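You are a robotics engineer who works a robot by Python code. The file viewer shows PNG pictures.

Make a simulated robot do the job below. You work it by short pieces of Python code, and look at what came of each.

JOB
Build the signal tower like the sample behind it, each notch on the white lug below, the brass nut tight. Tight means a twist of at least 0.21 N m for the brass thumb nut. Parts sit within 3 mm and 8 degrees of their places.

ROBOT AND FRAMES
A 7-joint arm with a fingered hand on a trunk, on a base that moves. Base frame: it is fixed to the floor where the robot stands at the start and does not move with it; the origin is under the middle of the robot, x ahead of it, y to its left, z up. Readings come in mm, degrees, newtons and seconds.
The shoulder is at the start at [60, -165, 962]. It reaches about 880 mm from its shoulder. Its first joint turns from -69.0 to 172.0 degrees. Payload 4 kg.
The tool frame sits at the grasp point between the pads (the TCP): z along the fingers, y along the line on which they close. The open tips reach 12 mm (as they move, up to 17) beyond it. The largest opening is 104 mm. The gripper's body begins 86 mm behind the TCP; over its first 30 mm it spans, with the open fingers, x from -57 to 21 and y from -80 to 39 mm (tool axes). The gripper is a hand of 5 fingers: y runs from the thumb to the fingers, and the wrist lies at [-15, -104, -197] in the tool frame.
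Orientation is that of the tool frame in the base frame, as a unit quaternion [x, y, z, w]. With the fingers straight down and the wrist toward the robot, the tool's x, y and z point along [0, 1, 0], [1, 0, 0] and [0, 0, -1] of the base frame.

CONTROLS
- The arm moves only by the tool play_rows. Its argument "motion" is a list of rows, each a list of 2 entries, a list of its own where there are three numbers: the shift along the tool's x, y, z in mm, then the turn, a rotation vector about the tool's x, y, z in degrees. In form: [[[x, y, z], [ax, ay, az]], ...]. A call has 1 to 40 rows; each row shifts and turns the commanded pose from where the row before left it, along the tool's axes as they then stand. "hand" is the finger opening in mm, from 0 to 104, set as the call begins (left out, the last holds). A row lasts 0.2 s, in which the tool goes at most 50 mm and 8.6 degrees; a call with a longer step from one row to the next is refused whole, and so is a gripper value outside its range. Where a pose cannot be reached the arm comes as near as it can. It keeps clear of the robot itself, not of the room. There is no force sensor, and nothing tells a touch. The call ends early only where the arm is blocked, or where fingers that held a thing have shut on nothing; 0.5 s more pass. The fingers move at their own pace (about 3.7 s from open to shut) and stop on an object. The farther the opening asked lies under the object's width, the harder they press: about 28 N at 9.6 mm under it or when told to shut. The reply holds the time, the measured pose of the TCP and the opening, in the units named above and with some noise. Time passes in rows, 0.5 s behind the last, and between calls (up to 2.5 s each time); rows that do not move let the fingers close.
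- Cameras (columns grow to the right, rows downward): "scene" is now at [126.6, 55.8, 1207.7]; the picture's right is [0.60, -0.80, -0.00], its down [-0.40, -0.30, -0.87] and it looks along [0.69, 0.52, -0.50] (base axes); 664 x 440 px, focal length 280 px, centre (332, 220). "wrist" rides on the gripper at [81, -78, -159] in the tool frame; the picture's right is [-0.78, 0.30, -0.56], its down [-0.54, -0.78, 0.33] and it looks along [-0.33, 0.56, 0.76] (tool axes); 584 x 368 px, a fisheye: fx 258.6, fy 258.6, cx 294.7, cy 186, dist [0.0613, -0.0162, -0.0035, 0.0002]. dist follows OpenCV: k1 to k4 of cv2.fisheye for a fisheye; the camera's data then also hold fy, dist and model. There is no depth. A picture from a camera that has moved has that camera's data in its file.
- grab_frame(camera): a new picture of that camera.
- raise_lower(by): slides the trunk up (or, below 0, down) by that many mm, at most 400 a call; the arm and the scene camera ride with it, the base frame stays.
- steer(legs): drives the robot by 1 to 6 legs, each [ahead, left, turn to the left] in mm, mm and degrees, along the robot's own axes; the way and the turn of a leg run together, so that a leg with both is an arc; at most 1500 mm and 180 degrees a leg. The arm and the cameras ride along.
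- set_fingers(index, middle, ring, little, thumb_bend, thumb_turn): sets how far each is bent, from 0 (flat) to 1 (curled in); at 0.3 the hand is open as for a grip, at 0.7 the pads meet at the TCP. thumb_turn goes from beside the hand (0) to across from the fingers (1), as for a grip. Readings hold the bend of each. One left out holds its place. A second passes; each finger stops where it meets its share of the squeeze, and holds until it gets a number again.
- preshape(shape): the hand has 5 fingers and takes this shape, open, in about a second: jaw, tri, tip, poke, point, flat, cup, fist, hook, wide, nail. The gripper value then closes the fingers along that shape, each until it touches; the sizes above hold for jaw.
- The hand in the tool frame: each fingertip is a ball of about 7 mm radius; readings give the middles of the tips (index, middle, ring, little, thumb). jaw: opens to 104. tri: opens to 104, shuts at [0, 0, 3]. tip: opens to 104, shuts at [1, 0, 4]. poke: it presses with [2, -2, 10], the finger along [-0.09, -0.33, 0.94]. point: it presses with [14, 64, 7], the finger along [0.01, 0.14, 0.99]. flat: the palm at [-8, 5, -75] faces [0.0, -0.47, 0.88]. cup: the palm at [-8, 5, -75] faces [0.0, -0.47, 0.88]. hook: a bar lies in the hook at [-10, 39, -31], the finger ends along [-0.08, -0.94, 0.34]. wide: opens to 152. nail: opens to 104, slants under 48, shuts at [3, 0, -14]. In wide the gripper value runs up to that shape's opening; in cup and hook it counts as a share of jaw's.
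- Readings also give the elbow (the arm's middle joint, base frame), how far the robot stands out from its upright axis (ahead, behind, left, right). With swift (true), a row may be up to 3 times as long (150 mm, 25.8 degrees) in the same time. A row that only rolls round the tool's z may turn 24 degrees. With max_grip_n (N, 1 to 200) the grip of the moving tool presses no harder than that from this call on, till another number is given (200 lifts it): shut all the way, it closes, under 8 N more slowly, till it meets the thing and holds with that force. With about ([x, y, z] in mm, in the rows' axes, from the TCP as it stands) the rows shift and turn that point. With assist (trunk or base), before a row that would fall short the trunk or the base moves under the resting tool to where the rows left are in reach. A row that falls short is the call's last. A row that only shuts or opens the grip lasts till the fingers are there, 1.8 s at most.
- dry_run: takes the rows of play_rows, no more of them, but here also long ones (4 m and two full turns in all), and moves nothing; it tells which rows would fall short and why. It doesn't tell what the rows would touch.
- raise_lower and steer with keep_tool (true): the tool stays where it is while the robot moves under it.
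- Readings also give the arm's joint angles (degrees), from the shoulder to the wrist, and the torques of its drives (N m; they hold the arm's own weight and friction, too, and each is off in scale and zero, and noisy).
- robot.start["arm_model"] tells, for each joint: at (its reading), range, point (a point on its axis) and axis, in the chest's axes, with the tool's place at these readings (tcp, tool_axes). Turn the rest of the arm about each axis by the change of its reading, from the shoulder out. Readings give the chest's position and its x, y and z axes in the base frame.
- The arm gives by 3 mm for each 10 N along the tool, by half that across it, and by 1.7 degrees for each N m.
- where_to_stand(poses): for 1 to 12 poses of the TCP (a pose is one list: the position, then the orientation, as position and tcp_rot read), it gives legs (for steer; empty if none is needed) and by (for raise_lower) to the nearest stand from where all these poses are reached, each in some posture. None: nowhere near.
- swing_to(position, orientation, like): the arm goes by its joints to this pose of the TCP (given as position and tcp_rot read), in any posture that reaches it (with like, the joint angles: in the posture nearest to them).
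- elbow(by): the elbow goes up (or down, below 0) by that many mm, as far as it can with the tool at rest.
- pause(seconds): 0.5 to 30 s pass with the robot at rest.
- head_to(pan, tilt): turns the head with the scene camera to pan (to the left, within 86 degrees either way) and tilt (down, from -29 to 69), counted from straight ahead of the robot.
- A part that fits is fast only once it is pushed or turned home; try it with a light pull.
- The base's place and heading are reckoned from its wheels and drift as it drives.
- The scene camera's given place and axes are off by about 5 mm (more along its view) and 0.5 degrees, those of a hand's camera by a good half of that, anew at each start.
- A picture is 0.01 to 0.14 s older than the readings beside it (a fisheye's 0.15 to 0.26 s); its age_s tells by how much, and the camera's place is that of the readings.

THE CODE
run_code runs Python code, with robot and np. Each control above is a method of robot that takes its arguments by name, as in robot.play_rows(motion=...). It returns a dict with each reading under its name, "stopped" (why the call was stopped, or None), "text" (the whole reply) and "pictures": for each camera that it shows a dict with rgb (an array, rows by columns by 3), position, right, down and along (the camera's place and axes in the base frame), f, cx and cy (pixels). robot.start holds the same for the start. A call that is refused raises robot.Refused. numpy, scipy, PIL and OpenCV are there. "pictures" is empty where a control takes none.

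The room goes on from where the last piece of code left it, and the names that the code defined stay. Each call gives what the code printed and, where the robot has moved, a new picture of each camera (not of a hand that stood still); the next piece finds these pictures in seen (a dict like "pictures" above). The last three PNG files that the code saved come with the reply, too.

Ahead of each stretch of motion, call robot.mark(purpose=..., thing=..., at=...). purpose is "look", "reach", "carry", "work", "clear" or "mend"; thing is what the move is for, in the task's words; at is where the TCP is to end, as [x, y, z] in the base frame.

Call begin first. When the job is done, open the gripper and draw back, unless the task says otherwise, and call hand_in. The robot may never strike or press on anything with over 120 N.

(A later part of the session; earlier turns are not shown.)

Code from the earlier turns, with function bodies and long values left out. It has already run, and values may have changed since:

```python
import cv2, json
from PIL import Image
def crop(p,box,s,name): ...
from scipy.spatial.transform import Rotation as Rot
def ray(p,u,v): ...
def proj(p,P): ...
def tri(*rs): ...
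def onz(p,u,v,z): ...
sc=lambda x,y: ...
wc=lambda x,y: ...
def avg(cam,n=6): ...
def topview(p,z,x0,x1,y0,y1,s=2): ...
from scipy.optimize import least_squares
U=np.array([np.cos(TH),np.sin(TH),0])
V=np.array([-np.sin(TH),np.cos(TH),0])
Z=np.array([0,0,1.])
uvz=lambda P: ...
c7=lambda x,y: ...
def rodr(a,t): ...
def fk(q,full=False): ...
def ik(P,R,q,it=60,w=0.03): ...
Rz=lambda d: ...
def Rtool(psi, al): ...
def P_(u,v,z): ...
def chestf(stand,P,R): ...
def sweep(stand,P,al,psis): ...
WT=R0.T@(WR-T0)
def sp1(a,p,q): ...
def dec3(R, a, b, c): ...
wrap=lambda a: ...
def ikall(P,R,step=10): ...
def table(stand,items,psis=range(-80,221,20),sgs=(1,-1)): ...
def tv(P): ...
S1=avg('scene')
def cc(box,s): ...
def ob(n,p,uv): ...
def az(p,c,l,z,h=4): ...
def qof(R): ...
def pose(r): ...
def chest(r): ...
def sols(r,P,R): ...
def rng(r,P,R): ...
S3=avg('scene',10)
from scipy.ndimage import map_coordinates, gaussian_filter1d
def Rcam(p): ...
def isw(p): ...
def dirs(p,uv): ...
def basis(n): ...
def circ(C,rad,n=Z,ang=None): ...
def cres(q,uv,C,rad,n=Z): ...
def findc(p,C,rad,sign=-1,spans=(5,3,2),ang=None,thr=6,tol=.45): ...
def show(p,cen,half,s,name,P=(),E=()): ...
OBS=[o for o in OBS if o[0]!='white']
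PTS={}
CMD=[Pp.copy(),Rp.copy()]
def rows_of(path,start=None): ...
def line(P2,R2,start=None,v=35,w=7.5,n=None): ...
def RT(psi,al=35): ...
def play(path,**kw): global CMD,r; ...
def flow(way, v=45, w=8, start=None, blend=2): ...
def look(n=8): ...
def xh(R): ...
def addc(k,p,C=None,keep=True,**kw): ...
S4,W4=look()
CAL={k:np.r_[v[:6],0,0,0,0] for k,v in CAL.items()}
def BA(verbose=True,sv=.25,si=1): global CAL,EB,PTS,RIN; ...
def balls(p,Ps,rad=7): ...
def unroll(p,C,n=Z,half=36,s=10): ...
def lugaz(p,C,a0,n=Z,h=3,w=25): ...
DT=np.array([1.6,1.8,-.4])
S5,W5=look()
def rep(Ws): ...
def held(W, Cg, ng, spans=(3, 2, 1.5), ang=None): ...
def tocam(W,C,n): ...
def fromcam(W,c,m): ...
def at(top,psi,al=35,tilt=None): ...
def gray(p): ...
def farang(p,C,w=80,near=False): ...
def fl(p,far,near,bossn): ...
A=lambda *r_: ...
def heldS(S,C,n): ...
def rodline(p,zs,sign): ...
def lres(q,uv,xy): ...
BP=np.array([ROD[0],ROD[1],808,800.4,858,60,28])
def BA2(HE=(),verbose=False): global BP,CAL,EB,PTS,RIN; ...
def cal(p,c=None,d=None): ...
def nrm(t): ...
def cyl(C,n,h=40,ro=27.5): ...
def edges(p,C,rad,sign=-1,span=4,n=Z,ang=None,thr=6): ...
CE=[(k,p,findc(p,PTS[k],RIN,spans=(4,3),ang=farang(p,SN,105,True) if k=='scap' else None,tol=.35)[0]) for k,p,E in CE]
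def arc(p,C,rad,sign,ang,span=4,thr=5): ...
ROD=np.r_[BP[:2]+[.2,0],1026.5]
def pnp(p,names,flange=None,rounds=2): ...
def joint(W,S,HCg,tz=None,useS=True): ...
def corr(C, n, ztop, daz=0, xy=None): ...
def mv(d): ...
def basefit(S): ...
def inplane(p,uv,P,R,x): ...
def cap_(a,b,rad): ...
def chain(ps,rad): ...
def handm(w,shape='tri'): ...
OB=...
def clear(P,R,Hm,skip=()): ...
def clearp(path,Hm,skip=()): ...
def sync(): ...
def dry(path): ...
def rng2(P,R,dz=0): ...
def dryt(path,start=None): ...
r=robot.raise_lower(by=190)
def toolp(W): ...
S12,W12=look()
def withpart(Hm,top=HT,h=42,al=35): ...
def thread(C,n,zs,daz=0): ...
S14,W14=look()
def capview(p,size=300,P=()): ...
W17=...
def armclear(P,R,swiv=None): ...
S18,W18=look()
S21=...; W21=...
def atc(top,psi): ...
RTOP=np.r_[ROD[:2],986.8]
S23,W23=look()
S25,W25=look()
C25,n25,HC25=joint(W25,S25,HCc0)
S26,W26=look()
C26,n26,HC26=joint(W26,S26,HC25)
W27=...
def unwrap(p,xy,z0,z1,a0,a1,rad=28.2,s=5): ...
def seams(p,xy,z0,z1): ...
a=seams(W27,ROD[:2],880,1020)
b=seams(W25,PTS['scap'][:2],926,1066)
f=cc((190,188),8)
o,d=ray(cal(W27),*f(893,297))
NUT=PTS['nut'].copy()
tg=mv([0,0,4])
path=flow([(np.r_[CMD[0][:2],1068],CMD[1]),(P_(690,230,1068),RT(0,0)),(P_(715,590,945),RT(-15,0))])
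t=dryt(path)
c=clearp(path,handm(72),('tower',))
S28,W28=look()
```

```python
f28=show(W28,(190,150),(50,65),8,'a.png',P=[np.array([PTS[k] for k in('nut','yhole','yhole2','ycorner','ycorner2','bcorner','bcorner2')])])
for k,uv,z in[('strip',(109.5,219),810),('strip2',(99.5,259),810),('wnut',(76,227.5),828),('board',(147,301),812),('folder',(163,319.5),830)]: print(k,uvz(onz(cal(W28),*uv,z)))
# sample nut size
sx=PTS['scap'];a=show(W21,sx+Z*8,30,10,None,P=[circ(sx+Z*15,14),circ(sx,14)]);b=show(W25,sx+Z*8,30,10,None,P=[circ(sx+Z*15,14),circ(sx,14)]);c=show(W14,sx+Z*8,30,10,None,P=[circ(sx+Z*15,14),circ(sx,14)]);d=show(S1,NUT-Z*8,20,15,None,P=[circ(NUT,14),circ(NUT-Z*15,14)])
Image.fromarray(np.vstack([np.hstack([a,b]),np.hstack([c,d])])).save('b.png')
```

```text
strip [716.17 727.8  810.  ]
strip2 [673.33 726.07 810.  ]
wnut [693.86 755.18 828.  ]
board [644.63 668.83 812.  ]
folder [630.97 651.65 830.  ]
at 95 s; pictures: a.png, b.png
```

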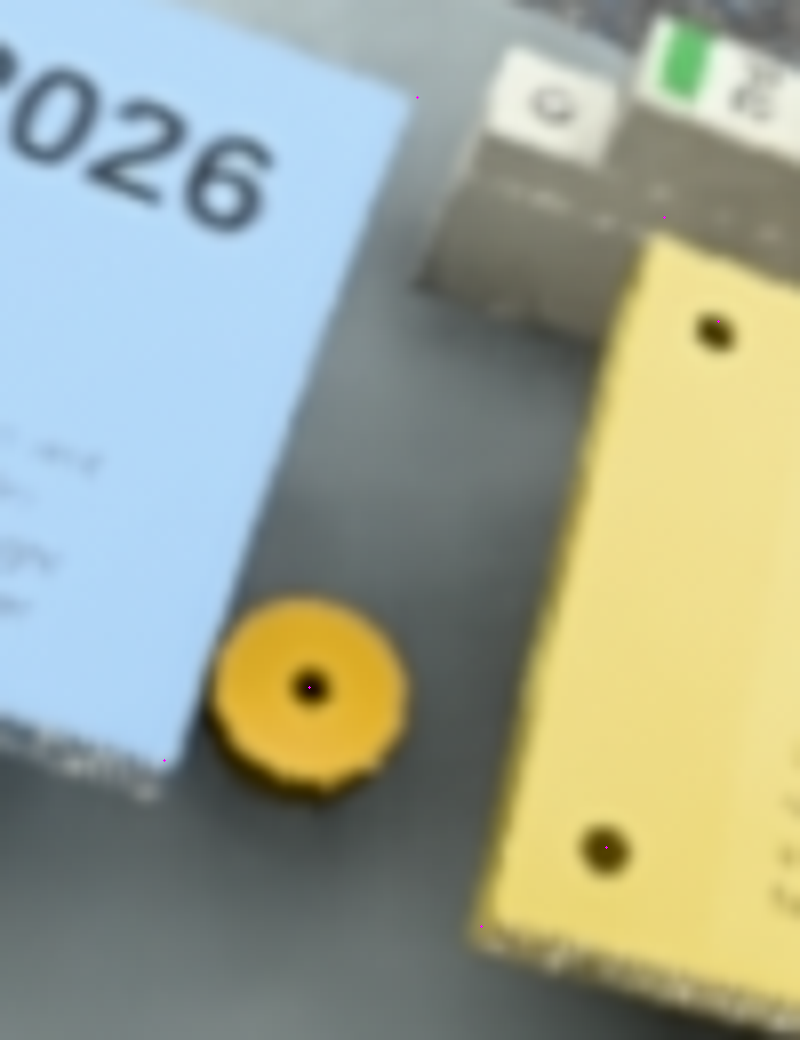

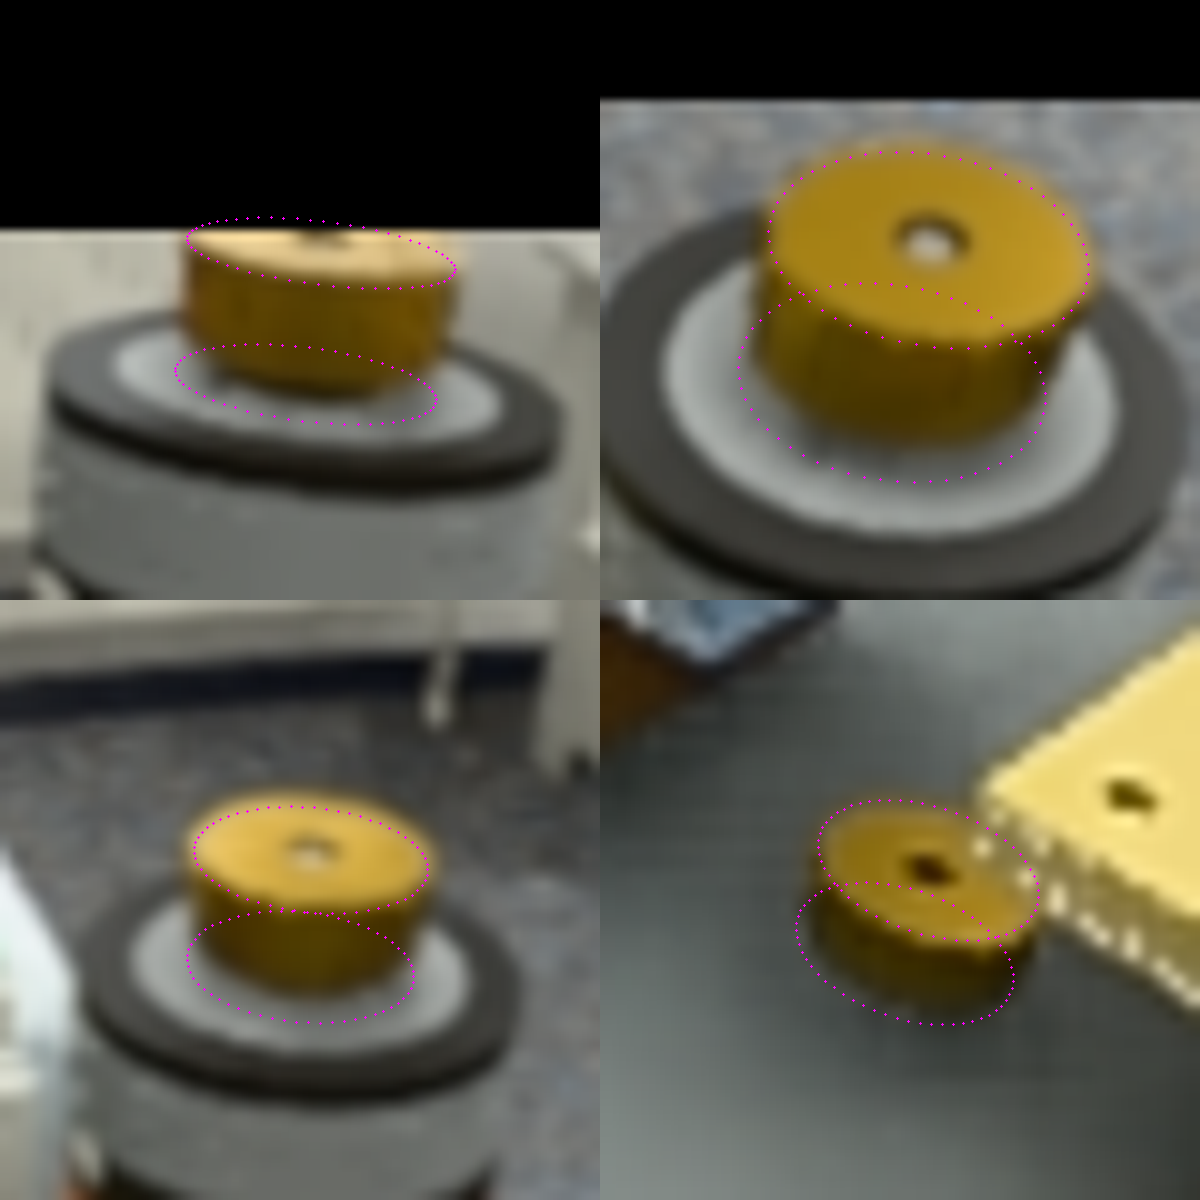

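```python
for k,xy in[('yc',(472,925)),('yc2',(654,235)),('bc',(180,768)),('bc2',(413,95)),('yfront',(800,1010)),('bfront',(0,706))]: print(k,uvz(onz(cal(W28),*f28(*xy),872)))
print('breaker foot',uvz(onz(cal(W28),*f28(418,287),801)))
r=robot.set_fingers(index=0.02,middle=1,ring=1,little=1);print(r['text'])
S29,W29=look()
```

```text
yc [745.27 648.24 872.  ]
yc2 [850.94 650.71 872.  ]
bc [752.08 686.03 872.  ]
bc2 [856.81 689.65 872.  ]
yfront [747.69 606.05 872.  ]
bfront [751.88 707.85 872.  ]
breaker foot [878.61 676.21 801.  ]
time: 96.4
position: [351.8, 859.3, 940.8]
tcp_rot: [0.62, 0.784, 0.0, 0.001]
width: 115.8
shape: fingers
bend: [0.1, 0.78, 1.0, 1.0, 0.42, 0.98]
fingertips: [[9.8, 85.8, -13.5], [-10.3, -4.1, -13.2], [-25.4, -8.9, -62.4], [-35.9, -10.3, -67.3], [-0.2, -44.3, 3.0]]
joint angles: [32.5, -0.8, -55.2, 84.6, -11.6, -101.4, 82.4]
joint torques: [13.03, -5.42, 3.24, 5.86, -0.72, 0.13, 0.0]
elbow: [317.8, 512.7, 1081.2]
trunk travel left (down, up): [-856.0, 54.0]
robot x, y, heading: [41.4, 425.6, 46.8]
stands out: [617.0, 240.0, 240.0, 240.0]
chest position: [46.8, 426.3, 1361.0]
chest axes: [[0.6846, 0.729, -0.0023], [-0.729, 0.6846, 0.0007], [0.0021, 0.0012, 1.0]]
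head pan, tilt: [-42.1, 50.0]
cam in reading frame [  79.99  -77.4  -159.32]  in cmd frame [  81.39  -76.98 -154.9 ]
at 96 s; pictures: scene, wrist
```

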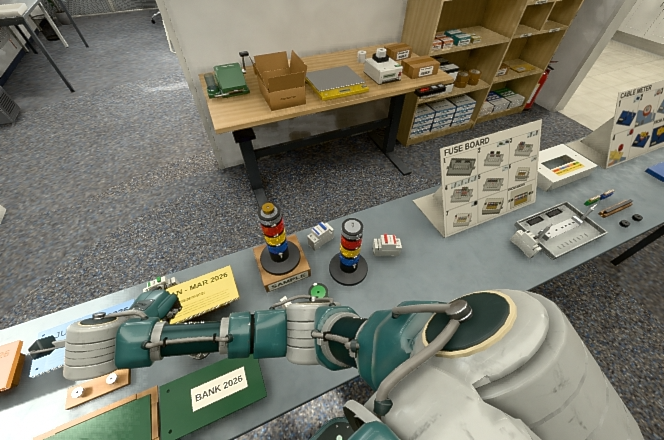

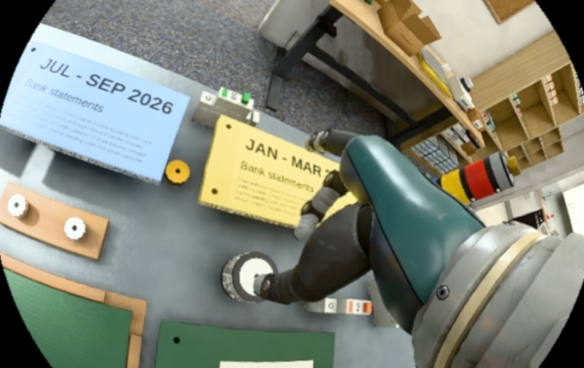

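```python
OB['ystack']=('b',(801,544.5,867),(53,105,6),1.5);OB['bstack']=('b',(802,792.5,867),(53,105,6),1.5);OB['ybox']=('b',(815,548,832),(35,75,31),1.5);OB['bbox']=('b',(815,797,832),(35,75,31),1.5)
OB['folder']=('b',(574,541,816),(59,111,15),0);OB['board']=('b',(578,790,808),(68,122,8),0);OB['strip']=('b',(695,790,808),(23,64,8),0);OB['wnut']=('c',(694,755),13,801,836);OB['gbrk']=('b',(889,634,838),(11,44,39),0)
def handp(tip):
    tip=np.array(tip,float);S=chain([tip,(8,22,-75)],9.5)[2:]
    S+=chain([(-9,-7,-53),(-9,1,-33),(-9,30,-31),(-9,28,-75)],9)+chain([(-25,-7,-53),(-26,1,-36),(-26,27,-35),(-26,25,-76)],9)+chain([(-37,-9,-56),(-41,0,-42),(-44,20,-42),(-45,20,-78)],9)
    h=44;S+=chain([(0,-h,3),(0,-h-3,-17)],9)+chain([(0,-h-3,-17),(2,-h*.6-15,-45)],11)+chain([(2,-h*.6-15,-45),(2,-32,-95)],15)
    for x in(5,-17,-40): S+=chain([(x,20,-85),(x*.7-5,-40,-125)],18)
    S+=chain([(-15,-50,-128),(-15,-104,-197)],38)+chain([(20,-78,-159),(81,-78,-159)],22)
    return np.array(S)
TIP=np.array([10,99,-26.])
def Rpoke(psi,lu=8,lv=2,beta=58):
    R=RT(psi,0)@rodr([1,0,0],np.radians(beta));d=-Z+np.tan(np.radians(lu))*U+np.tan(np.radians(lv))*V;d/=np.linalg.norm(d)
    return Rot.from_rotvec(np.cross(-Z,d)).as_matrix()@R
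print(Rpoke(0,0,0)@np.array([0,.85,.53]))
def tipat(X,R): return (np.array(X)-R@(TIP+DT),R)
for ps in(-60,-45,-30,-15,0):
    for lu in(0,8,15):
        R=Rpoke(ps,lu);P,_=tipat(P_(796,671,823),R);print(ps,lu,clear(P,R,handp(TIP))[:3],rng2(P,R),uvz(P+R@WT).round())
```

```text
[ 0.  0. -1.]
-60 0 [('bstack', 2.8), ('ystack', 9.4), ('table', 20.4)] ...aaaaaaaaaaaa [ 791.  617. 1086.]
-60 8 [('bstack', -2.3), ('ystack', 9.6), ('table', 20.3)] ...aaaaaaaaaaaa [ 754.  617. 1083.]
-60 15 [('bstack', -5.7), ('ystack', 9.8), ('table', 20.1)] ...aaaaaaaaaaaa [ 724.  618. 1076.]
-45 0 [('bstack', 5.0), ('ystack', 9.3), ('table', 20.4)] ............... [ 803.  617. 1086.]
-45 8 [('bstack', 0.7), ('ystack', 9.1), ('table', 20.3)] ...aaaaaaaaaaaa [ 766.  618. 1084.]
-45 15 [('bstack', 1.0), ('ystack', 6.1), ('table', 20.1)] ...aaaaaaaaaaaa [ 735.  618. 1079.]
-30 0 [('ystack', 6.9), ('bstack', 9.0), ('table', 20.4)] ............... [ 814.  621. 1086.]
-30 8 [('ystack', 1.0), ('bstack', 8.9), ('table', 20.3)] ...aaaaaaaaaaaa [ 777.  621. 1086.]
-30 15 [('ystack', -0.2), ('bstack', 8.8), ('table', 20.2)] ...aaaaaaaaaaaa [ 746.  621. 1082.]
-15 0 [('ystack', 5.9), ('bstack', 9.0), ('table', 20.4)] ............... [ 824.  627. 1086.]
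-15 8 [('ystack', -0.1), ('bstack', 8.9), ('table', 20.4)] ...aaaaaaaaaaaa [ 787.  627. 1088.]
-15 15 [('ystack', -4.4), ('bstack', 8.8), ('table', 20.2)] ...aaaaaaaaaaaa [ 756.  627. 1085.]
0 0 [('ystack', 1.5), ('bstack', 9.0), ('table', 20.4)] ............... [ 832.  635. 1086.]
0 8 [('ystack', -3.4), ('bstack', 8.9), ('table', 20.4)] ............... [ 795.  635. 1089.]
0 15 [('ystack', -7.1), ('bstack', 8.7), ('table', 20.2)] ...aaaaaaaaaaaa [ 763.  635. 1087.]
at 96 s; pictures: none, as the robot has not moved
```

```python
def Rp3(psi,al,be): return RT(psi,al)@rodr([1,0,0],np.radians(be))
Hp=handp(TIP);near=[k for k in OB if k not in('ystack','bstack','ybox','bbox','folder','board','strip','wnut','gbrk','white','table')]
X0=P_(796,671,823);X1=P_(700,665,823)
for ps in range(-60,211,15):
    L=[]
    for al in range(-40,21,5):
        for be in range(0,101,5):
            R=Rp3(ps,al,be);c=clear(*tipat(X0,R),Hp[14:],near)[0][1];
            if c>2: L.append((min(c,clear(*tipat(X0,R),Hp[:14],near)[0][1]*2,clear(*tipat(X1,R),Hp,near)[0][1]),al,be))
    L.sort(reverse=True)
    for c,al,be in L[:2]:
        P,R=tipat(X0,Rp3(ps,al,be));print(ps,c,al,be,rng2(P,R),rng2(P,R,-100),rng2(P,R,-200),uvz(P+R@WT).round())
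```

```text
-60 10.0 -15 70 ............... ............... ............... [ 875.  612. 1073.]
-60 10.0 -20 70 ............... ............... ............... [ 894.  623. 1068.]
-45 11.3 -10 70 ............... ............... ............... [ 872.  619. 1075.]
-45 10.2 -15 75 ............... ............... ............... [ 901.  618. 1064.]
-30 11.9 -5 70 ............... ............... ............... [ 872.  622. 1076.]
-30 11.9 -5 65 ............... ............... ...aaaaaaaaaaaa [ 853.  634. 1083.]
-15 11.3 -5 75 ............... ............... ............... [ 903.  637. 1067.]
-15 10.7 -5 80 ............... ............... ............... [ 922.  631. 1056.]
0 10.0 0 85 ............... ............... ............... [ 948.  644. 1042.]
0 10.0 0 80 ............... ............... ............... [ 929.  644. 1055.]
15 7.9 5 80 ............... ............... ............... [ 936.  660. 1052.]
15 7.5 0 70 ............... ............... ............... [ 890.  669. 1074.]
30 7.0 5 75 ............... ............... ............... [ 917.  686. 1062.]
30 5.6 5 70 ............... ............... ............... [ 898.  674. 1071.]
45 5.6 5 70 ............... ............... ............... [ 894.  701. 1071.]
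45 5.6 0 65 ............... ............... ............... [ 863.  700. 1081.]
60 4.7 -5 60 ............... ............... ............... [ 822.  708. 1087.]
60 3.7 5 65 ............... ............... ............... [ 872.  705. 1078.]
75 5.0 -10 60 ............... ............... ............... [ 789.  720. 1087.]
75 4.7 -5 60 ............... ............... ............... [ 811.  714. 1087.]
90 6.1 -15 60 ............... ............... ....aaaaaaaa... [ 754.  716. 1084.]
90 6.0 -20 60 ............... ........a...... ...aaaaaaaaaa.. [ 731.  716. 1079.]
105 6.7 -20 65 ............... .......aaaa.... ...aaaaaaaaaa.. [ 717.  720. 1075.]
105 6.6 -25 65 ............... ....aaaaaaaaa.. ..aaaaaaaaaaaa. [ 696.  715. 1068.]
120 8.4 -15 65 ............... ....aaaaaaaaa.. ..aaaaaaaaaaaa. [ 726.  709. 1079.]
120 8.3 -10 65 ............... ............... ....aaaaaaaa... [ 746.  721. 1082.]
135 10.4 -20 70 ......aaaaaa... ..aaaaaaaaaaaaa .aaaaaaaaaaaaaa [ 689.  692. 1068.]
135 10.1 -10 65 ............... ....aaaaaaaaa.. ..aaaaaaaaaaaa. [ 735.  706. 1082.]
150 12.1 -10 65 ............... ..aaaaaaaaaaaaa .aaaaaaaaaaaaaa [ 728.  689. 1082.]
150 11.5 -5 60 ............... ....aaaaaaaaa.. ..aaaaaaaaaaaa. [ 759.  697. 1087.]
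165 11.2 -10 75 ....aaaaaaaaaa. ..aaaaaaaaaaaaa .aaaaaaaaaaaaaa [ 684.  685. 1066.]
165 10.6 -5 70 ............... ...aaaaaaaaaaaa .aaaaaaaaaaaaaa [ 710.  699. 1076.]
180 10.9 -5 80 ....aaaaaaaaaaa ..aaaaaaaaaaaaa .aaaaaaaaaaaaaa [ 663.  677. 1056.]
180 10.7 -5 75 ...aaaaaaaaaaaa ..aaaaaaaaaaaaa .aaaaaaaaaaaaaa [ 684.  676. 1067.]
195 9.8 0 80 ...aaaaaaaaaaaa ..aaaaaaaaaaaaa .aaaaaaaaaaaaaa [ 661.  662. 1055.]
195 9.0 -5 70 ...aaaaaaaaaaaa ..aaaaaaaaaaaaa .aaaaaaaaaaaaaa [ 708.  652. 1076.]
210 7.9 5 80 ...aaaaaaaaaaaa ..aaaaaaaaaaaaa .aaaaaaaaaaaaaa [ 658.  645. 1052.]
210 7.8 0 75 ...aaaaaaaaaaaa ..aaaaaaaaaaaaa .aaaaaaaaaaaaaa [ 686.  638. 1065.]
at 96 s; pictures: none, as the robot has not moved
```

```python
print(sync()-CMD[0]);CMD[0]=CMD[0]+np.array([.5,1,-3.5])
Rk=Rp3(170,-7,76);Ph,_=tipat(P_(796,671,823)+np.array(P_(-20,0,72)),Rk)
w0=CMD[0]+CMD[1]@WT;w1=Ph+Rk@WT;way=[]
for s_ in np.linspace(0,1,7)[1:]:
    R=Rp3(-15+185*s_,-7*s_,76*s_);way.append((w0+(w1-w0)*s_+Z*28*np.sin(np.pi*s_**1.6)-R@WT,R))
path=flow(way,w=8.4);t=dryt(path+[tipat(X0,Rk),tipat(P_(692,668,823),Rk)]);c=clearp(path,Hp);print(len(path),t,c,[round((p+R@TIP)[2]) for p,R in path])
assert t.startswith('every') and c[0][1]>10
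robot.mark(purpose='reach',thing='brass thumb nut',at=tipat(X0,Rk)[0].tolist())
play(path+[path[-1]]);print(r['bend'],r['fingertips'],r['joint torques'])
S30,W30=look();crop(W30,(0,0,584,368),2,'a.png');show(S30,P_(770,671,920),60,8,'b.png')
```

```text
[ 0.96  1.94 -1.92]
26 every row is in reach [('ystack', 21.6), ('bstack', 24.1), ('ybox', 51.4), ('bbox', 55.1), ('white', 64.0)] [965, 959, 950, 941, 933, 927, 921, 916, 911, 908, 905, 903, 901, 900, 899, 899, 898, 898, 898, 897, 897, 897, 897, 897, 897, 897]
t 102.0 stopped None pos [416.  971.5 986.8] err [ 1.81 -2.52 -0.35] rot err [-0.31  0.17 -0.25] w 125.7 q [65.4, -8.3, -93.7, 54.7, 29.2, -77.4, -72.9] chest z 1363.1
[0.01, 1.0, 1.0, 1.0, 0.51, 0.98] [[10.7, 94.2, -21.9], [-9.7, -7.0, -57.2], [-25.4, -8.9, -62.4], [-35.9, -10.3, -67.3], [-0.2, -44.3, 3.0]] [17.57, -4.02, 5.03, 2.25, -0.72, 0.01, -0.05]
cam in reading frame [  80.53  -79.25 -157.84]  in cmd frame [  82.37  -80.33 -157.1 ]
at 102 s; pictures: scene, wrist, a.png, b.png
```

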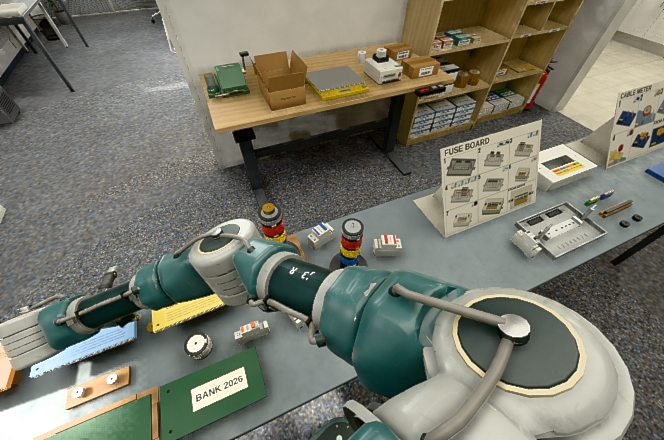

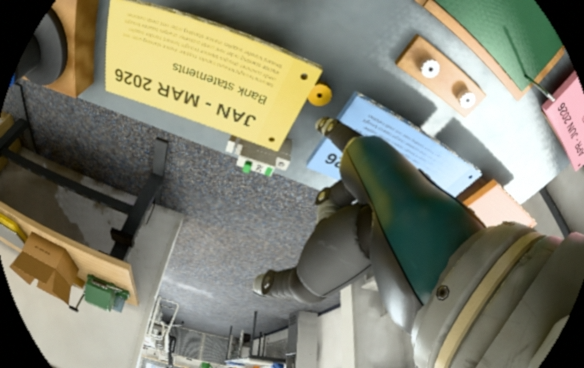

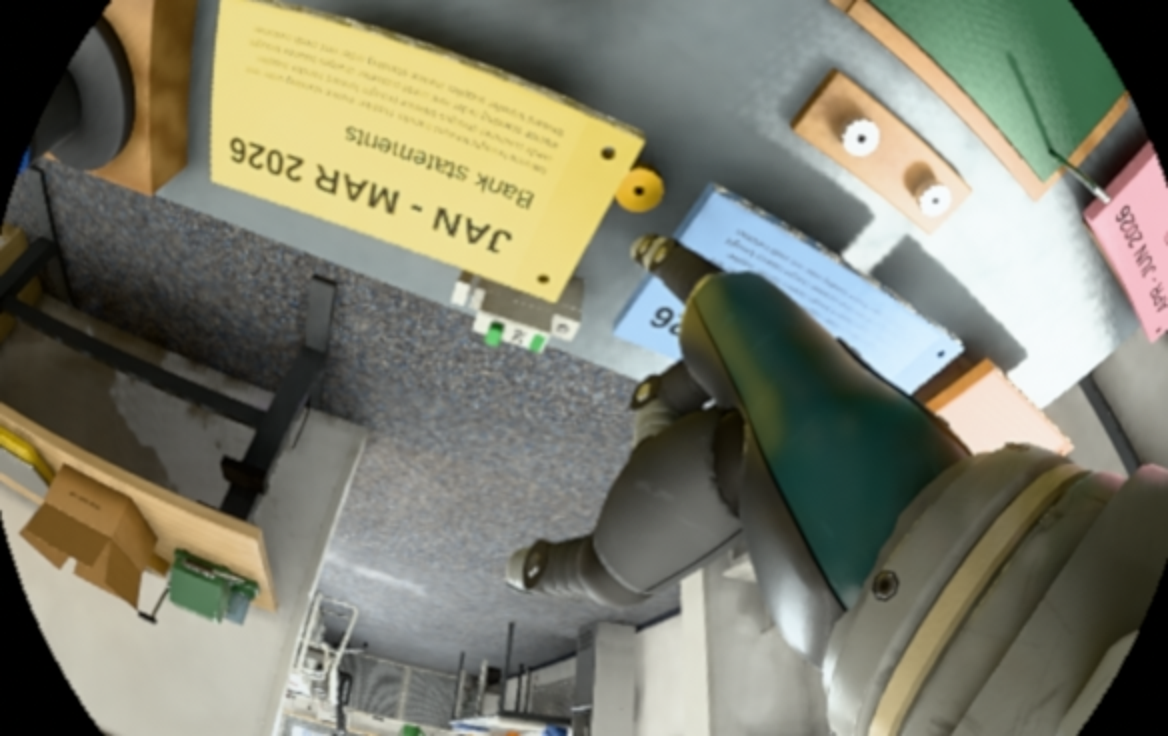

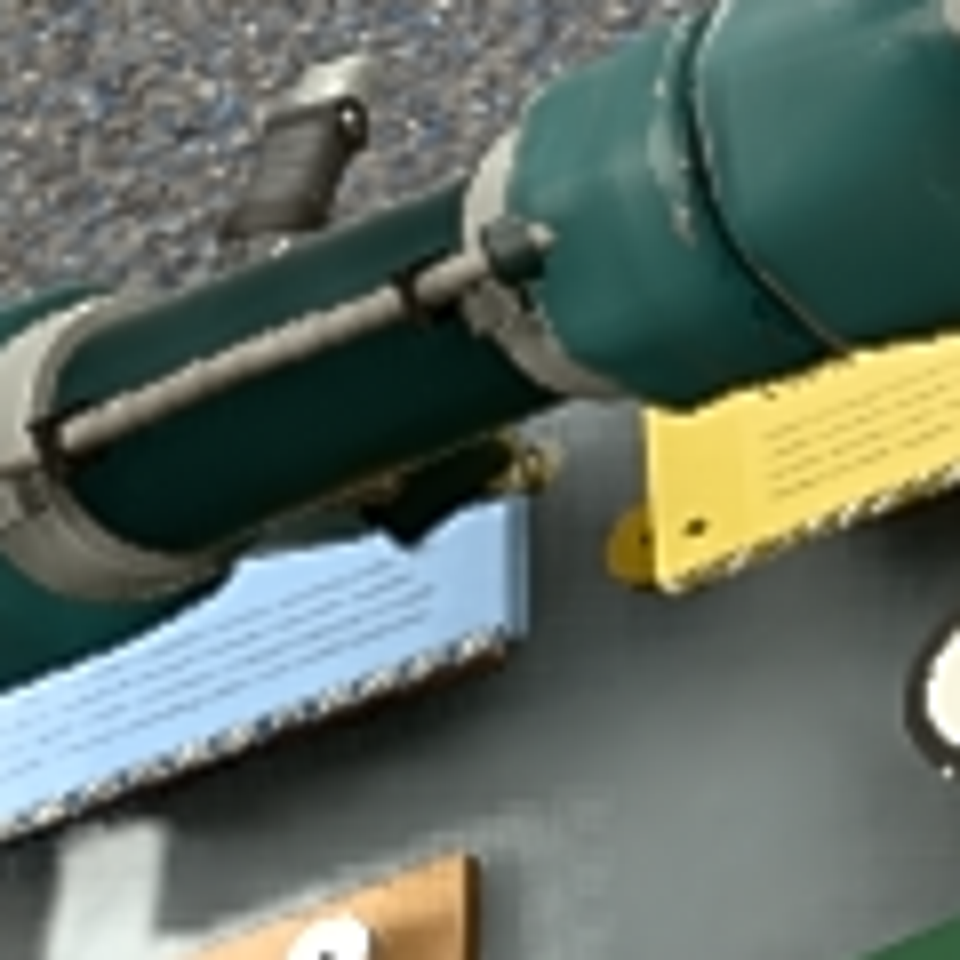

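```python
def spot(p,X,rad=3,it=4):
    uv=proj(cal(p),X)[0];g=gray(p);rp=rad*p['f']/np.linalg.norm(X-p['position'])+1.5
    for i in range(it):
        gx,gy=np.meshgrid(np.arange(-rp-1,rp+1.01,.25),np.arange(-rp-1,rp+1.01,.25));m=np.hypot(gx,gy)<rp+(1 if i<2 else 0);f=map_coordinates(g,[uv[1]+gy[m],uv[0]+gx[m]],order=1)
        w=np.clip(f.min()+.6*(np.percentile(f,80)-f.min())-f,0,None);uv=uv+np.array([(w*gx[m]).sum(),(w*gy[m]).sum()])/w.sum()
    return uv
W30['D6']=np.zeros(6)
for p in(W28,W30):
    for k in('nut','yhole','yhole2'): uv=spot(p,PTS[k]);print(k,uv,uv-proj(cal(p),PTS[k])[0]);ob(k,p,uv)
for p in(S3,S21):
    for k in('yhole','yhole2'): uv=spot(p,PTS[k]);ob(k,p,uv)
ims=[];addc('white',W28);[addc(k,S21) for k in('white','green','scap')]
old=(dict(PTS),BP.copy(),dict(CAL))
def localBA(names,views):
    sg=np.array([1.5]*3+[.12]*3);N=3*len(names)
    def f(x):
        P=dict(zip(names,x[:N].reshape(-1,3)));D={id(p):d for p,d in zip(views,x[N:].reshape(-1,6))};o=[(x[N:].reshape(-1,6)/sg).ravel()]
        for k,p,uv in OBS:
            if k in names: o.append((proj(cal(p,None,D.get(id(p))),P[k])[0]-uv)/.25)
        for k,p,E in CE:
            if id(p) in D: o.append((cres(cal(p,None,D[id(p)]),E,PTS[k],RIN)-EB[1])/.35)
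        return np.concatenate(o)
    s=least_squares(f,np.r_[np.ravel([PTS[k] for k in names]),np.zeros(6*len(views))]);x=s.x;print(s.cost)
    for k,X in zip(names,x[:N].reshape(-1,3)): PTS[k]=X;print(k,uvz(X))
    for p,d in zip(views,x[N:].reshape(-1,6)): p['D6']=d;print(d)
localBA(['nut','yhole','yhole2'],[W28,W30])
TIP=np.array(r['fingertips'][0]);P,R=toolp(W30);print('tool-cmd',uvz(P-CMD[0]),'read',uvz(pose(r)[0]-CMD[0]),'tip',uvz(P+R@(TIP+DT)),'by cmd',uvz(CMD[0]+CMD[1]@(TIP+DT)),'by read',uvz(pose(r)[0]+pose(r)[1]@(TIP+DT)))
print('mPIP',inplane(W30,(322,196),P,R,1))
show(W30,(322,125),50,9,'a.png',P=balls(W30,[P+R@(TIP+DT)])+[circ(PTS['nut'],14.5)])
Hp=handp(TIP);print(clear(*tipat(P_(796,671,824),Rk),Hp)[:3],clear(*tipat(P_(796,671,824),Rk),Hp[14:])[:3])
```

```text
nut [178.4  170.48] [ 0.2  -0.01]
yhole [215.15 190.87] [-0.19  0.48]
yhole2 [228.91 126.17] [-0.46  1.46]
nut [319.18  95.15] [-0.5  -0.57]
yhole [303.45  76.52] [-1.29 -0.68]
yhole2 [271.18 139.09] [ 0.65 -1.09]
white True [691.97 562.89 842.62] 20.75 41 0.11 [-0.01 -0.07  0.  ]
white False [692.06 562.85 842.62] 21.18 57 0.11 [ 0.09 -0.06  0.  ]
green False [699.59 234.06 842.63] 20.8 56 0.12 [-0.05 -0.08  0.  ]
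scap False [ 845.37  299.15 1058.67] 20.96 47 0.14 [0.1  0.19 0.  ]
15.610745489782635
nut [792.74 671.83 818.39]
yhole [760.11 634.82 872.87]
yhole2 [839.99 638.36 872.81]
[-0.52  0.7  -0.    0.1   0.05 -0.07]
[-0.43  0.38  1.16  0.04 -0.01 -0.13]
tool-cmd [ 1.77 -2.21  2.08] read [ 0.4  -3.08 -0.35] tip [782.28 666.91 900.82] by cmd [780.86 668.98 898.55] by read [780.84 665.8  898.41]
mPIP [  1.    19.02 -36.44]
[('bstack', 7.0), ('ystack', 11.8), ('table', 20.7)] [('bstack', 9.2), ('ystack', 13.4), ('bbox', 31.9)]
at 102 s; pictures: a.png
```

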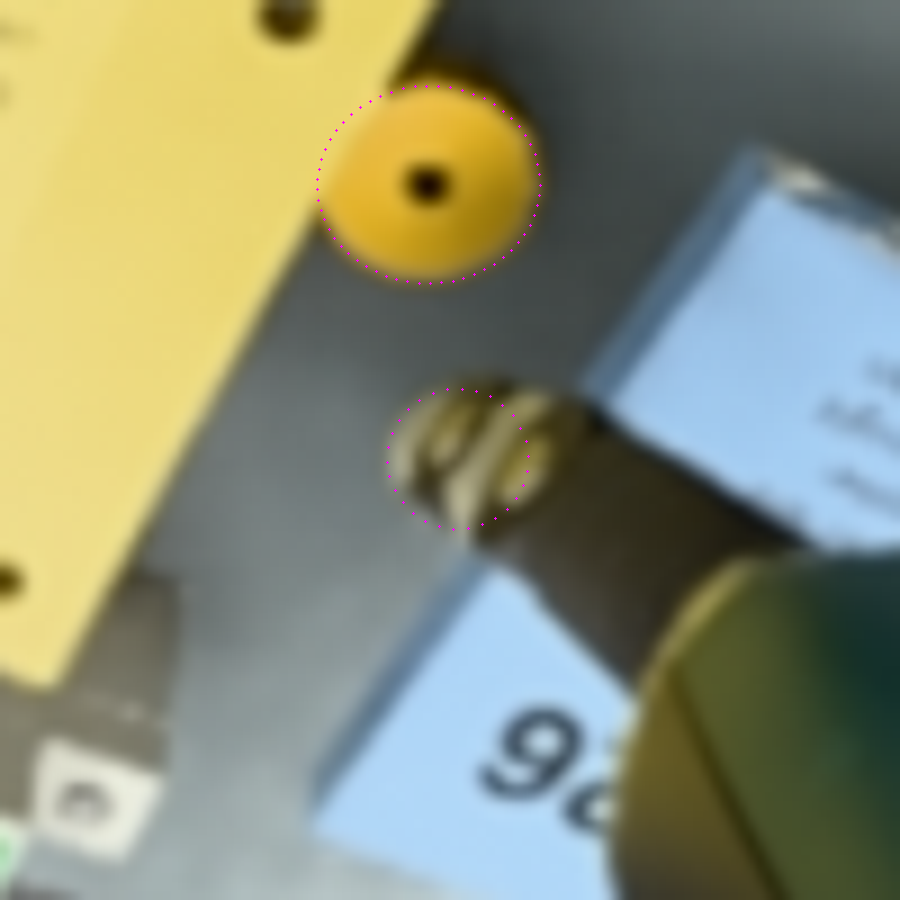

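```python
tipnow=P_(781.9,666.5,900);d=P_(796,671.3,826)-tipnow;tq=r['joint torques']
path=flow([mv(d*.3+V*2),mv(d+Z*12),mv(d)],v=18);print(dryt(path));play(path+[path[-1]]);print(tq,r['joint torques'],r['fingertips'][0])
S31,W31=look()
def pnp2(p,names,circs=()):
    sg=np.array([1.5]*3+[.12]*3);p['D6']=np.zeros(6);L=[(PTS[k],spot(p,PTS[k])) for k in names];Cs=[(findc(p,PTS[k],RIN,spans=(5,3),tol=.35)[0],PTS[k]) for k in circs]
    s=least_squares(lambda d:np.concatenate([d/sg]+[(proj(cal(p,None,d),X)[0]-uv)/.25 for X,uv in L]+[(cres(cal(p,None,d),E,C,RIN)-EB[1])/.35 for E,C in Cs]),np.zeros(6));p['D6']=s.x;print('pnp',s.x,s.cost)
pnp2(W31,['yhole','yhole2']);P,R=toolp(W31);print('tip',uvz(P+R@(TIP+DT)),uvz(pose(r)[0]+pose(r)[1]@(TIP+DT)))
show(W31,(315,125),70,7,'a.png',P=balls(W31,[P+R@(TIP+DT)])+[circ(PTS['nut'],14.5)])
```

```text
every row is in reach
t 104.3 stopped None pos [424.5 984.1 913.8] err [ 0.15 -0.82  0.65] rot err [-0.31  0.28 -0.14] w 125.7 q [58.8, -17.7, -95.3, 30.5, 26.6, -62.7, -76.1] chest z 1363.0
[17.57, -4.02, 5.03, 2.25, -0.72, 0.01, -0.05] [17.34, -5.42, 3.03, 1.51, -0.6, -0.04, 0.01] [10.7, 94.2, -21.9]
cam in reading frame [  79.32  -77.85 -158.73]  in cmd frame [  79.22  -79.7  -158.86]
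pnp [ 1.27  1.78  0.69  0.03 -0.02  0.01] 1.2594818146689122
tip [797.29 675.57 826.57] [794.12 672.87 825.49]
at 104 s; pictures: scene, wrist, a.png
```

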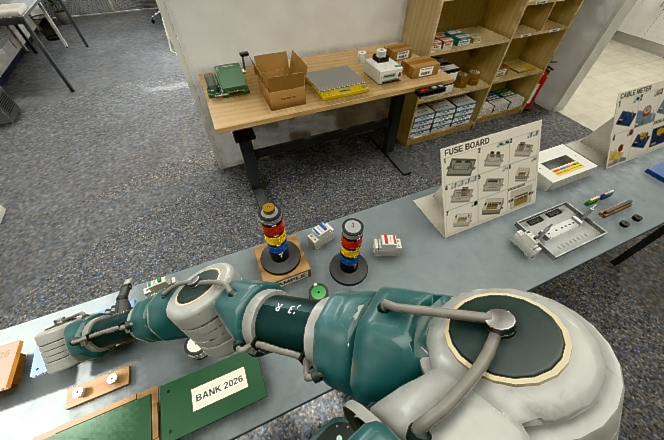

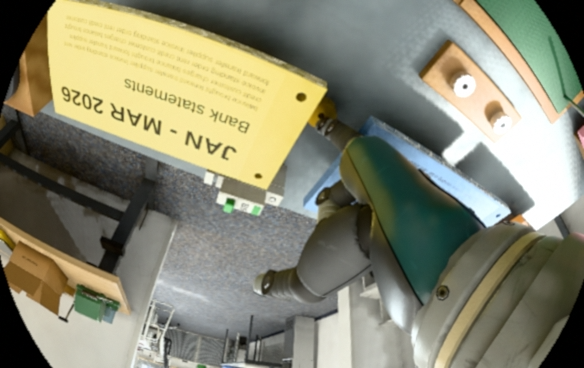

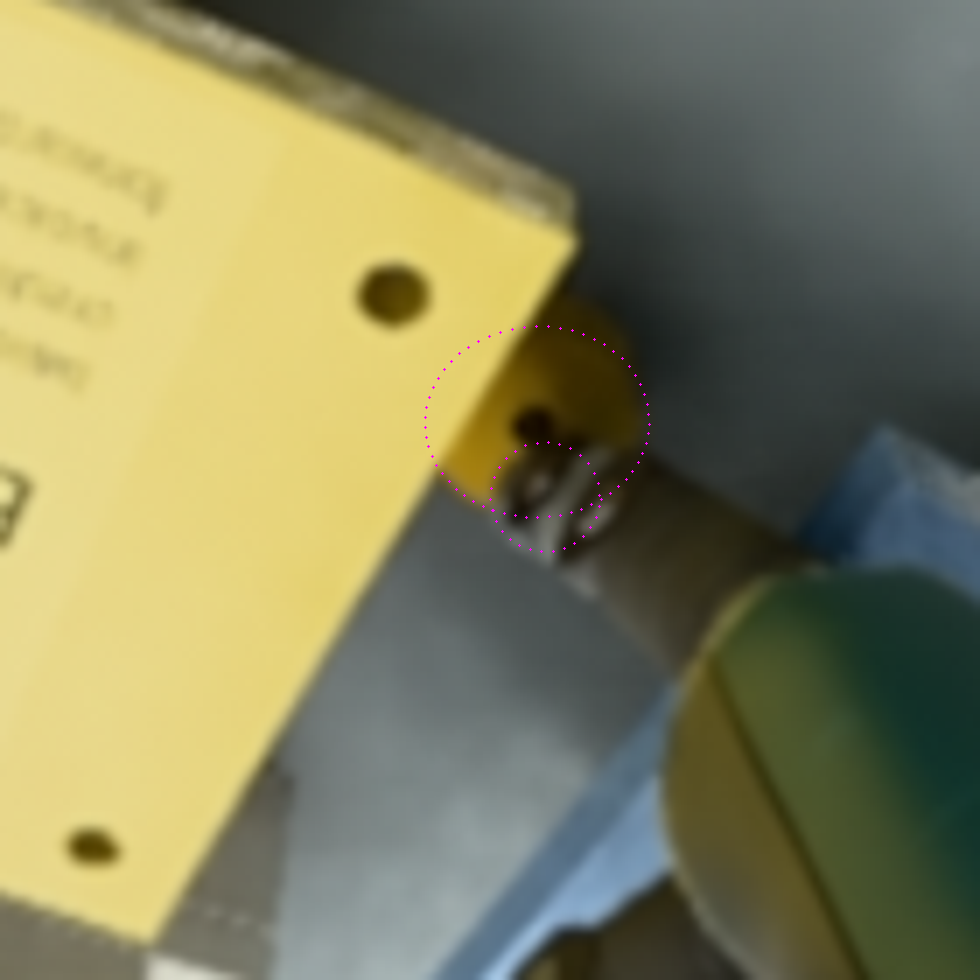

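```python
robot.mark(purpose='work',thing='brass thumb nut',at=(CMD[0]+P_(-102,-8,-4.5)).tolist())
tq=r['joint torques']
path=[mv(P_(*d)) for d in[(-.5,-4,0),(-.5,-4,-2.5),(-.5,-4,-4.5),(-2,-4,-4.5),(-7,-4.2,-4.5),(-14,-4.5,-4.5),(-21,-4.8,-4.5),(-26,-5,-4.5),(-26,-5,-4.5)]]
play(path);print(tq,r['joint torques'],r['fingertips'][0])
S32,W32=look();pnp2(W32,['yhole','yhole2']);P,R=toolp(W32);T_=P+R@(np.array(r['fingertips'][0])+DT);print('tip',uvz(T_))
show(W32,(315,125),70,7,'a.png',P=balls(W32,[T_])+[circ(PTS['nut'],14.5)])
```

```text
t 106.5 stopped None pos [404.3 968.  909.9] err [ 0.5  -0.23  1.25] rot err [-0.29  0.18 -0.12] w 126.4 q [56.8, -13.8, -93.5, 40.9, 21.9, -68.6, -72.6] chest z 1362.0
[17.34, -5.42, 3.03, 1.51, -0.6, -0.04, 0.01] [16.25, -5.67, 3.72, 2.19, -0.64, -0.04, 0.07] [11.1, 95.2, -22.8]
cam in reading frame [  81.74  -77.99 -157.35]  in cmd frame [  81.16  -80.25 -157.22]
pnp [ 0.44  1.91  1.42  0.04 -0.01 -0.02] 1.5487687752437573
tip [770.69 669.02 821.94]
at 106 s; pictures: scene, wrist, a.png
```

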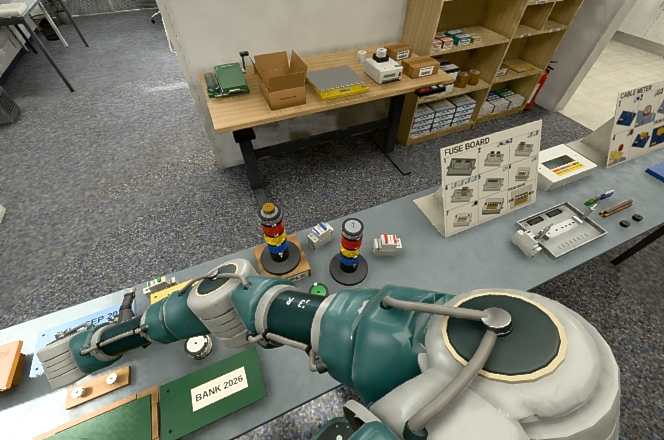

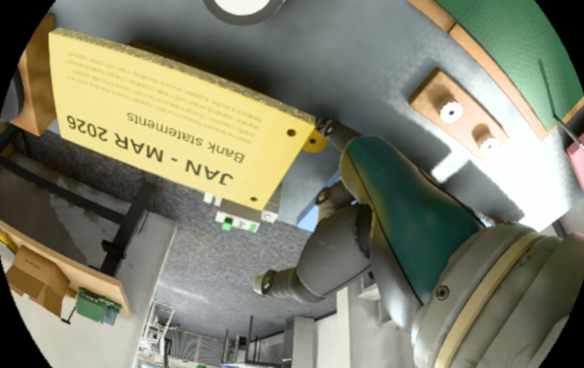

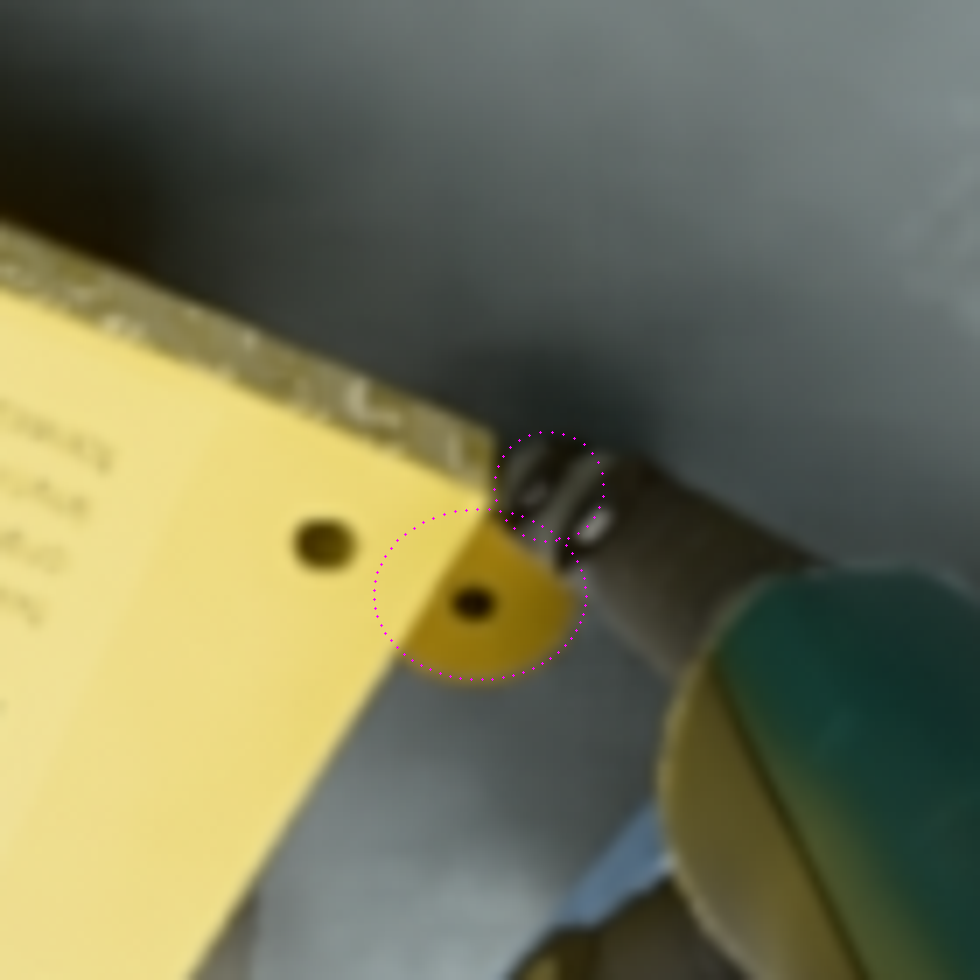

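```python
for p,ks in((W31,('yhole','yhole2')),(W32,('nut','yhole','yhole2'))):
    for k in ks: ob(k,p,spot(p,PTS[k],2.5 if k=='nut' else 3))
f31=cc((245,55),7);ob('nut',W31,f31(535,427))
localBA(['nut','yhole','yhole2'],[W28,W30,W31,W32])
for W in(W30,W31,W32):
    P,R=toolp(W);t_=np.array(W['r']['fingertips'][0]);Pr,Rr=pose(W['r']);print(uvz(P+R@t_),uvz(Pr+Rr@t_),uvz(W['cmd'][0]+W['cmd'][1]@t_))
for W in(W4,W5,W12,W17,W18,W23,W28): print(round(toolp(W)[0][2]-W['r']['position'][2],1),end=' ')
```

```text
22.38659039710425
nut [792.94 671.74 818.48]
yhole [760.02 634.82 872.71]
yhole2 [839.96 638.37 872.82]
[-0.6   0.66 -0.09  0.1   0.03 -0.07]
[-0.55  0.32  1.06  0.06 -0.04 -0.14]
[ 1.09  1.58  0.88  0.04 -0.02  0.02]
[ 0.02  1.3   2.41 -0.01  0.07  0.03]
[783.33 668.11 902.61] [781.9  667.03 900.23] [781.92 670.21 900.39]
[798.1  676.74 828.61] [795.19 674.1  827.31] [796.02 675.01 826.39]
[770.69 670.   824.58] [768.77 669.3  822.55] [768.86 669.9  821.09]
-0.3 0.1 -0.3 -0.9 -2.8 -1.2 0.2
at 106 s; pictures: none, as the robot has not moved
```

```python
robot.mark(purpose='mend',thing='brass thumb nut',at=(CMD[0]+P_(24.5,3,-5)).tolist())
path=[mv(P_(*d)) for d in[(1,0,5),(10,1,8),(21,2.5,8),(24.5,3,5),(24.5,3,1),(24.5,3,-2.5),(24.5,3,-5),(24.5,3,-5)]]
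play(path);print(W31['r']['joint torques'],r['joint torques'],r['fingertips'][0],r['bend'])
S33,W33=look();pnp2(W33,['yhole','yhole2']);P,R=toolp(W33);T_=P+R@np.array(r['fingertips'][0]);print('tip',uvz(T_),uvz(CMD[0]+CMD[1]@TIP))
show(W33,(315,125),70,7,'a.png',P=balls(W33,[T_])+[circ(PTS['nut'],14.5)])
```

```text
t 108.6 stopped None pos [425.6 981.3 908.8] err [ 1.63 -1.15  5.15] rot err [-0.72  0.79  0.06] w 125.0 q [57.5, -17.7, -91.6, 29.5, 24.0, -62.2, -78.2] chest z 1362.1
[17.34, -5.42, 3.03, 1.51, -0.6, -0.04, 0.01] [11.28, -3.84, 2.58, 1.69, 0.58, 0.61, 0.15] [11.5, 94.4, -22.1] [0.03, 1.0, 1.0, 1.0, 0.51, 0.98]
cam in reading frame [  79.95  -77.54 -158.18]  in cmd frame [  79.9   -86.23 -157.19]
pnp [ 0.48  1.56  2.02  0.05 -0.04  0.05] 1.9519382265603862
tip [795.46 672.63 824.22] [794.52 673.01 816.89]
at 109 s; pictures: scene, wrist, a.png
```

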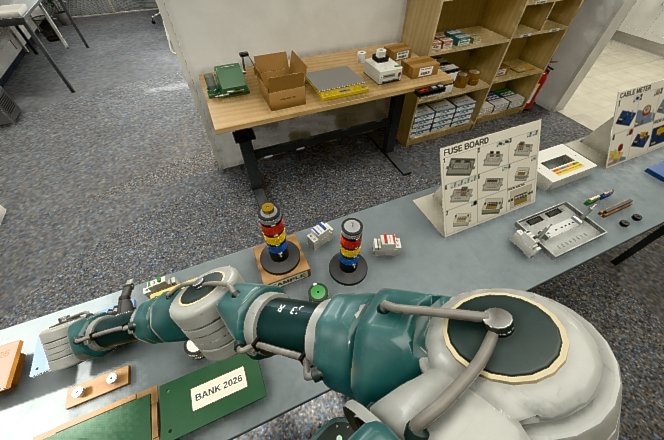

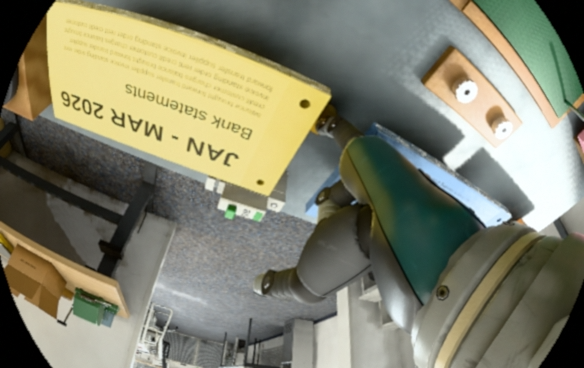

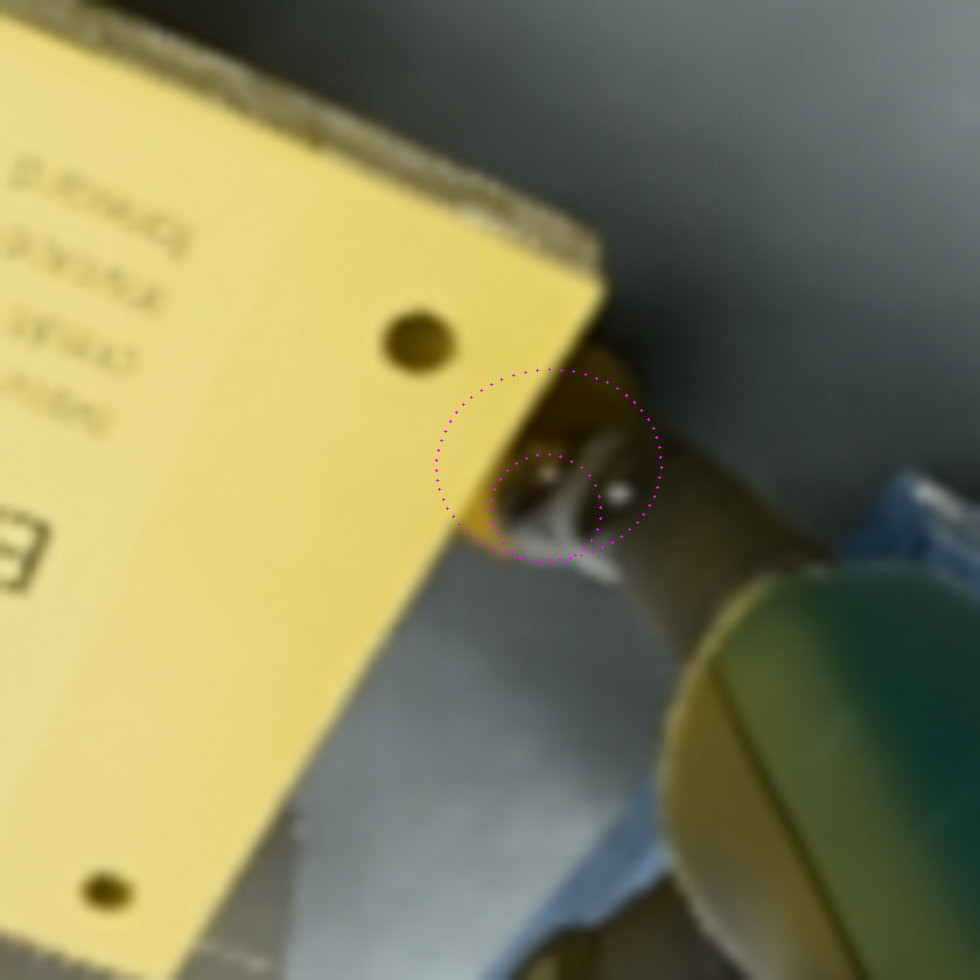

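```python
robot.mark(purpose='work',thing='brass thumb nut',at=(CMD[0]+P_(-104,-6,1)).tolist())
path=[mv(P_(*d)) for d in[(-1.5,0,1),(-5,-.2,1),(-10,-.5,1),(-15,-.8,1),(-18,-1,1),(-18,-1,1)]]
play(path);print(r['joint torques'],r['fingertips'][0],r['bend'])
S34,W34=look();pnp2(W34,['yhole','yhole2']);P,R=toolp(W34);T_=P+R@np.array(r['fingertips'][0]);print('tip',uvz(T_),uvz(CMD[0]+CMD[1]@TIP))
show(W34,(315,125),70,7,'a.png',P=balls(W34,[T_])+[circ(PTS['nut'],14.5)])
```

```text
t 110.3 stopped None pos [407.  972.4 910.4] err [-1.58 -0.66  5.75] rot err [-0.59  0.7   0.04] w 127.9 q [56.8, -15.2, -92.3, 37.2, 22.4, -66.6, -74.8] chest z 1362.2
[12.54, -3.17, 2.81, 1.13, -0.32, 0.42, 0.11] [12.6, 95.5, -26.0] [0.0, 1.0, 1.0, 1.0, 0.51, 0.98]
cam in reading frame [  81.25  -72.4  -156.37]  in cmd frame [  79.89  -80.28 -158.53]
pnp [ 2.37  1.48  0.89  0.02 -0.03  0.01] 2.094599562510818
tip [774.37 671.24 819.48] [776.52 672.01 817.89]
at 111 s; pictures: scene, wrist, a.png
```

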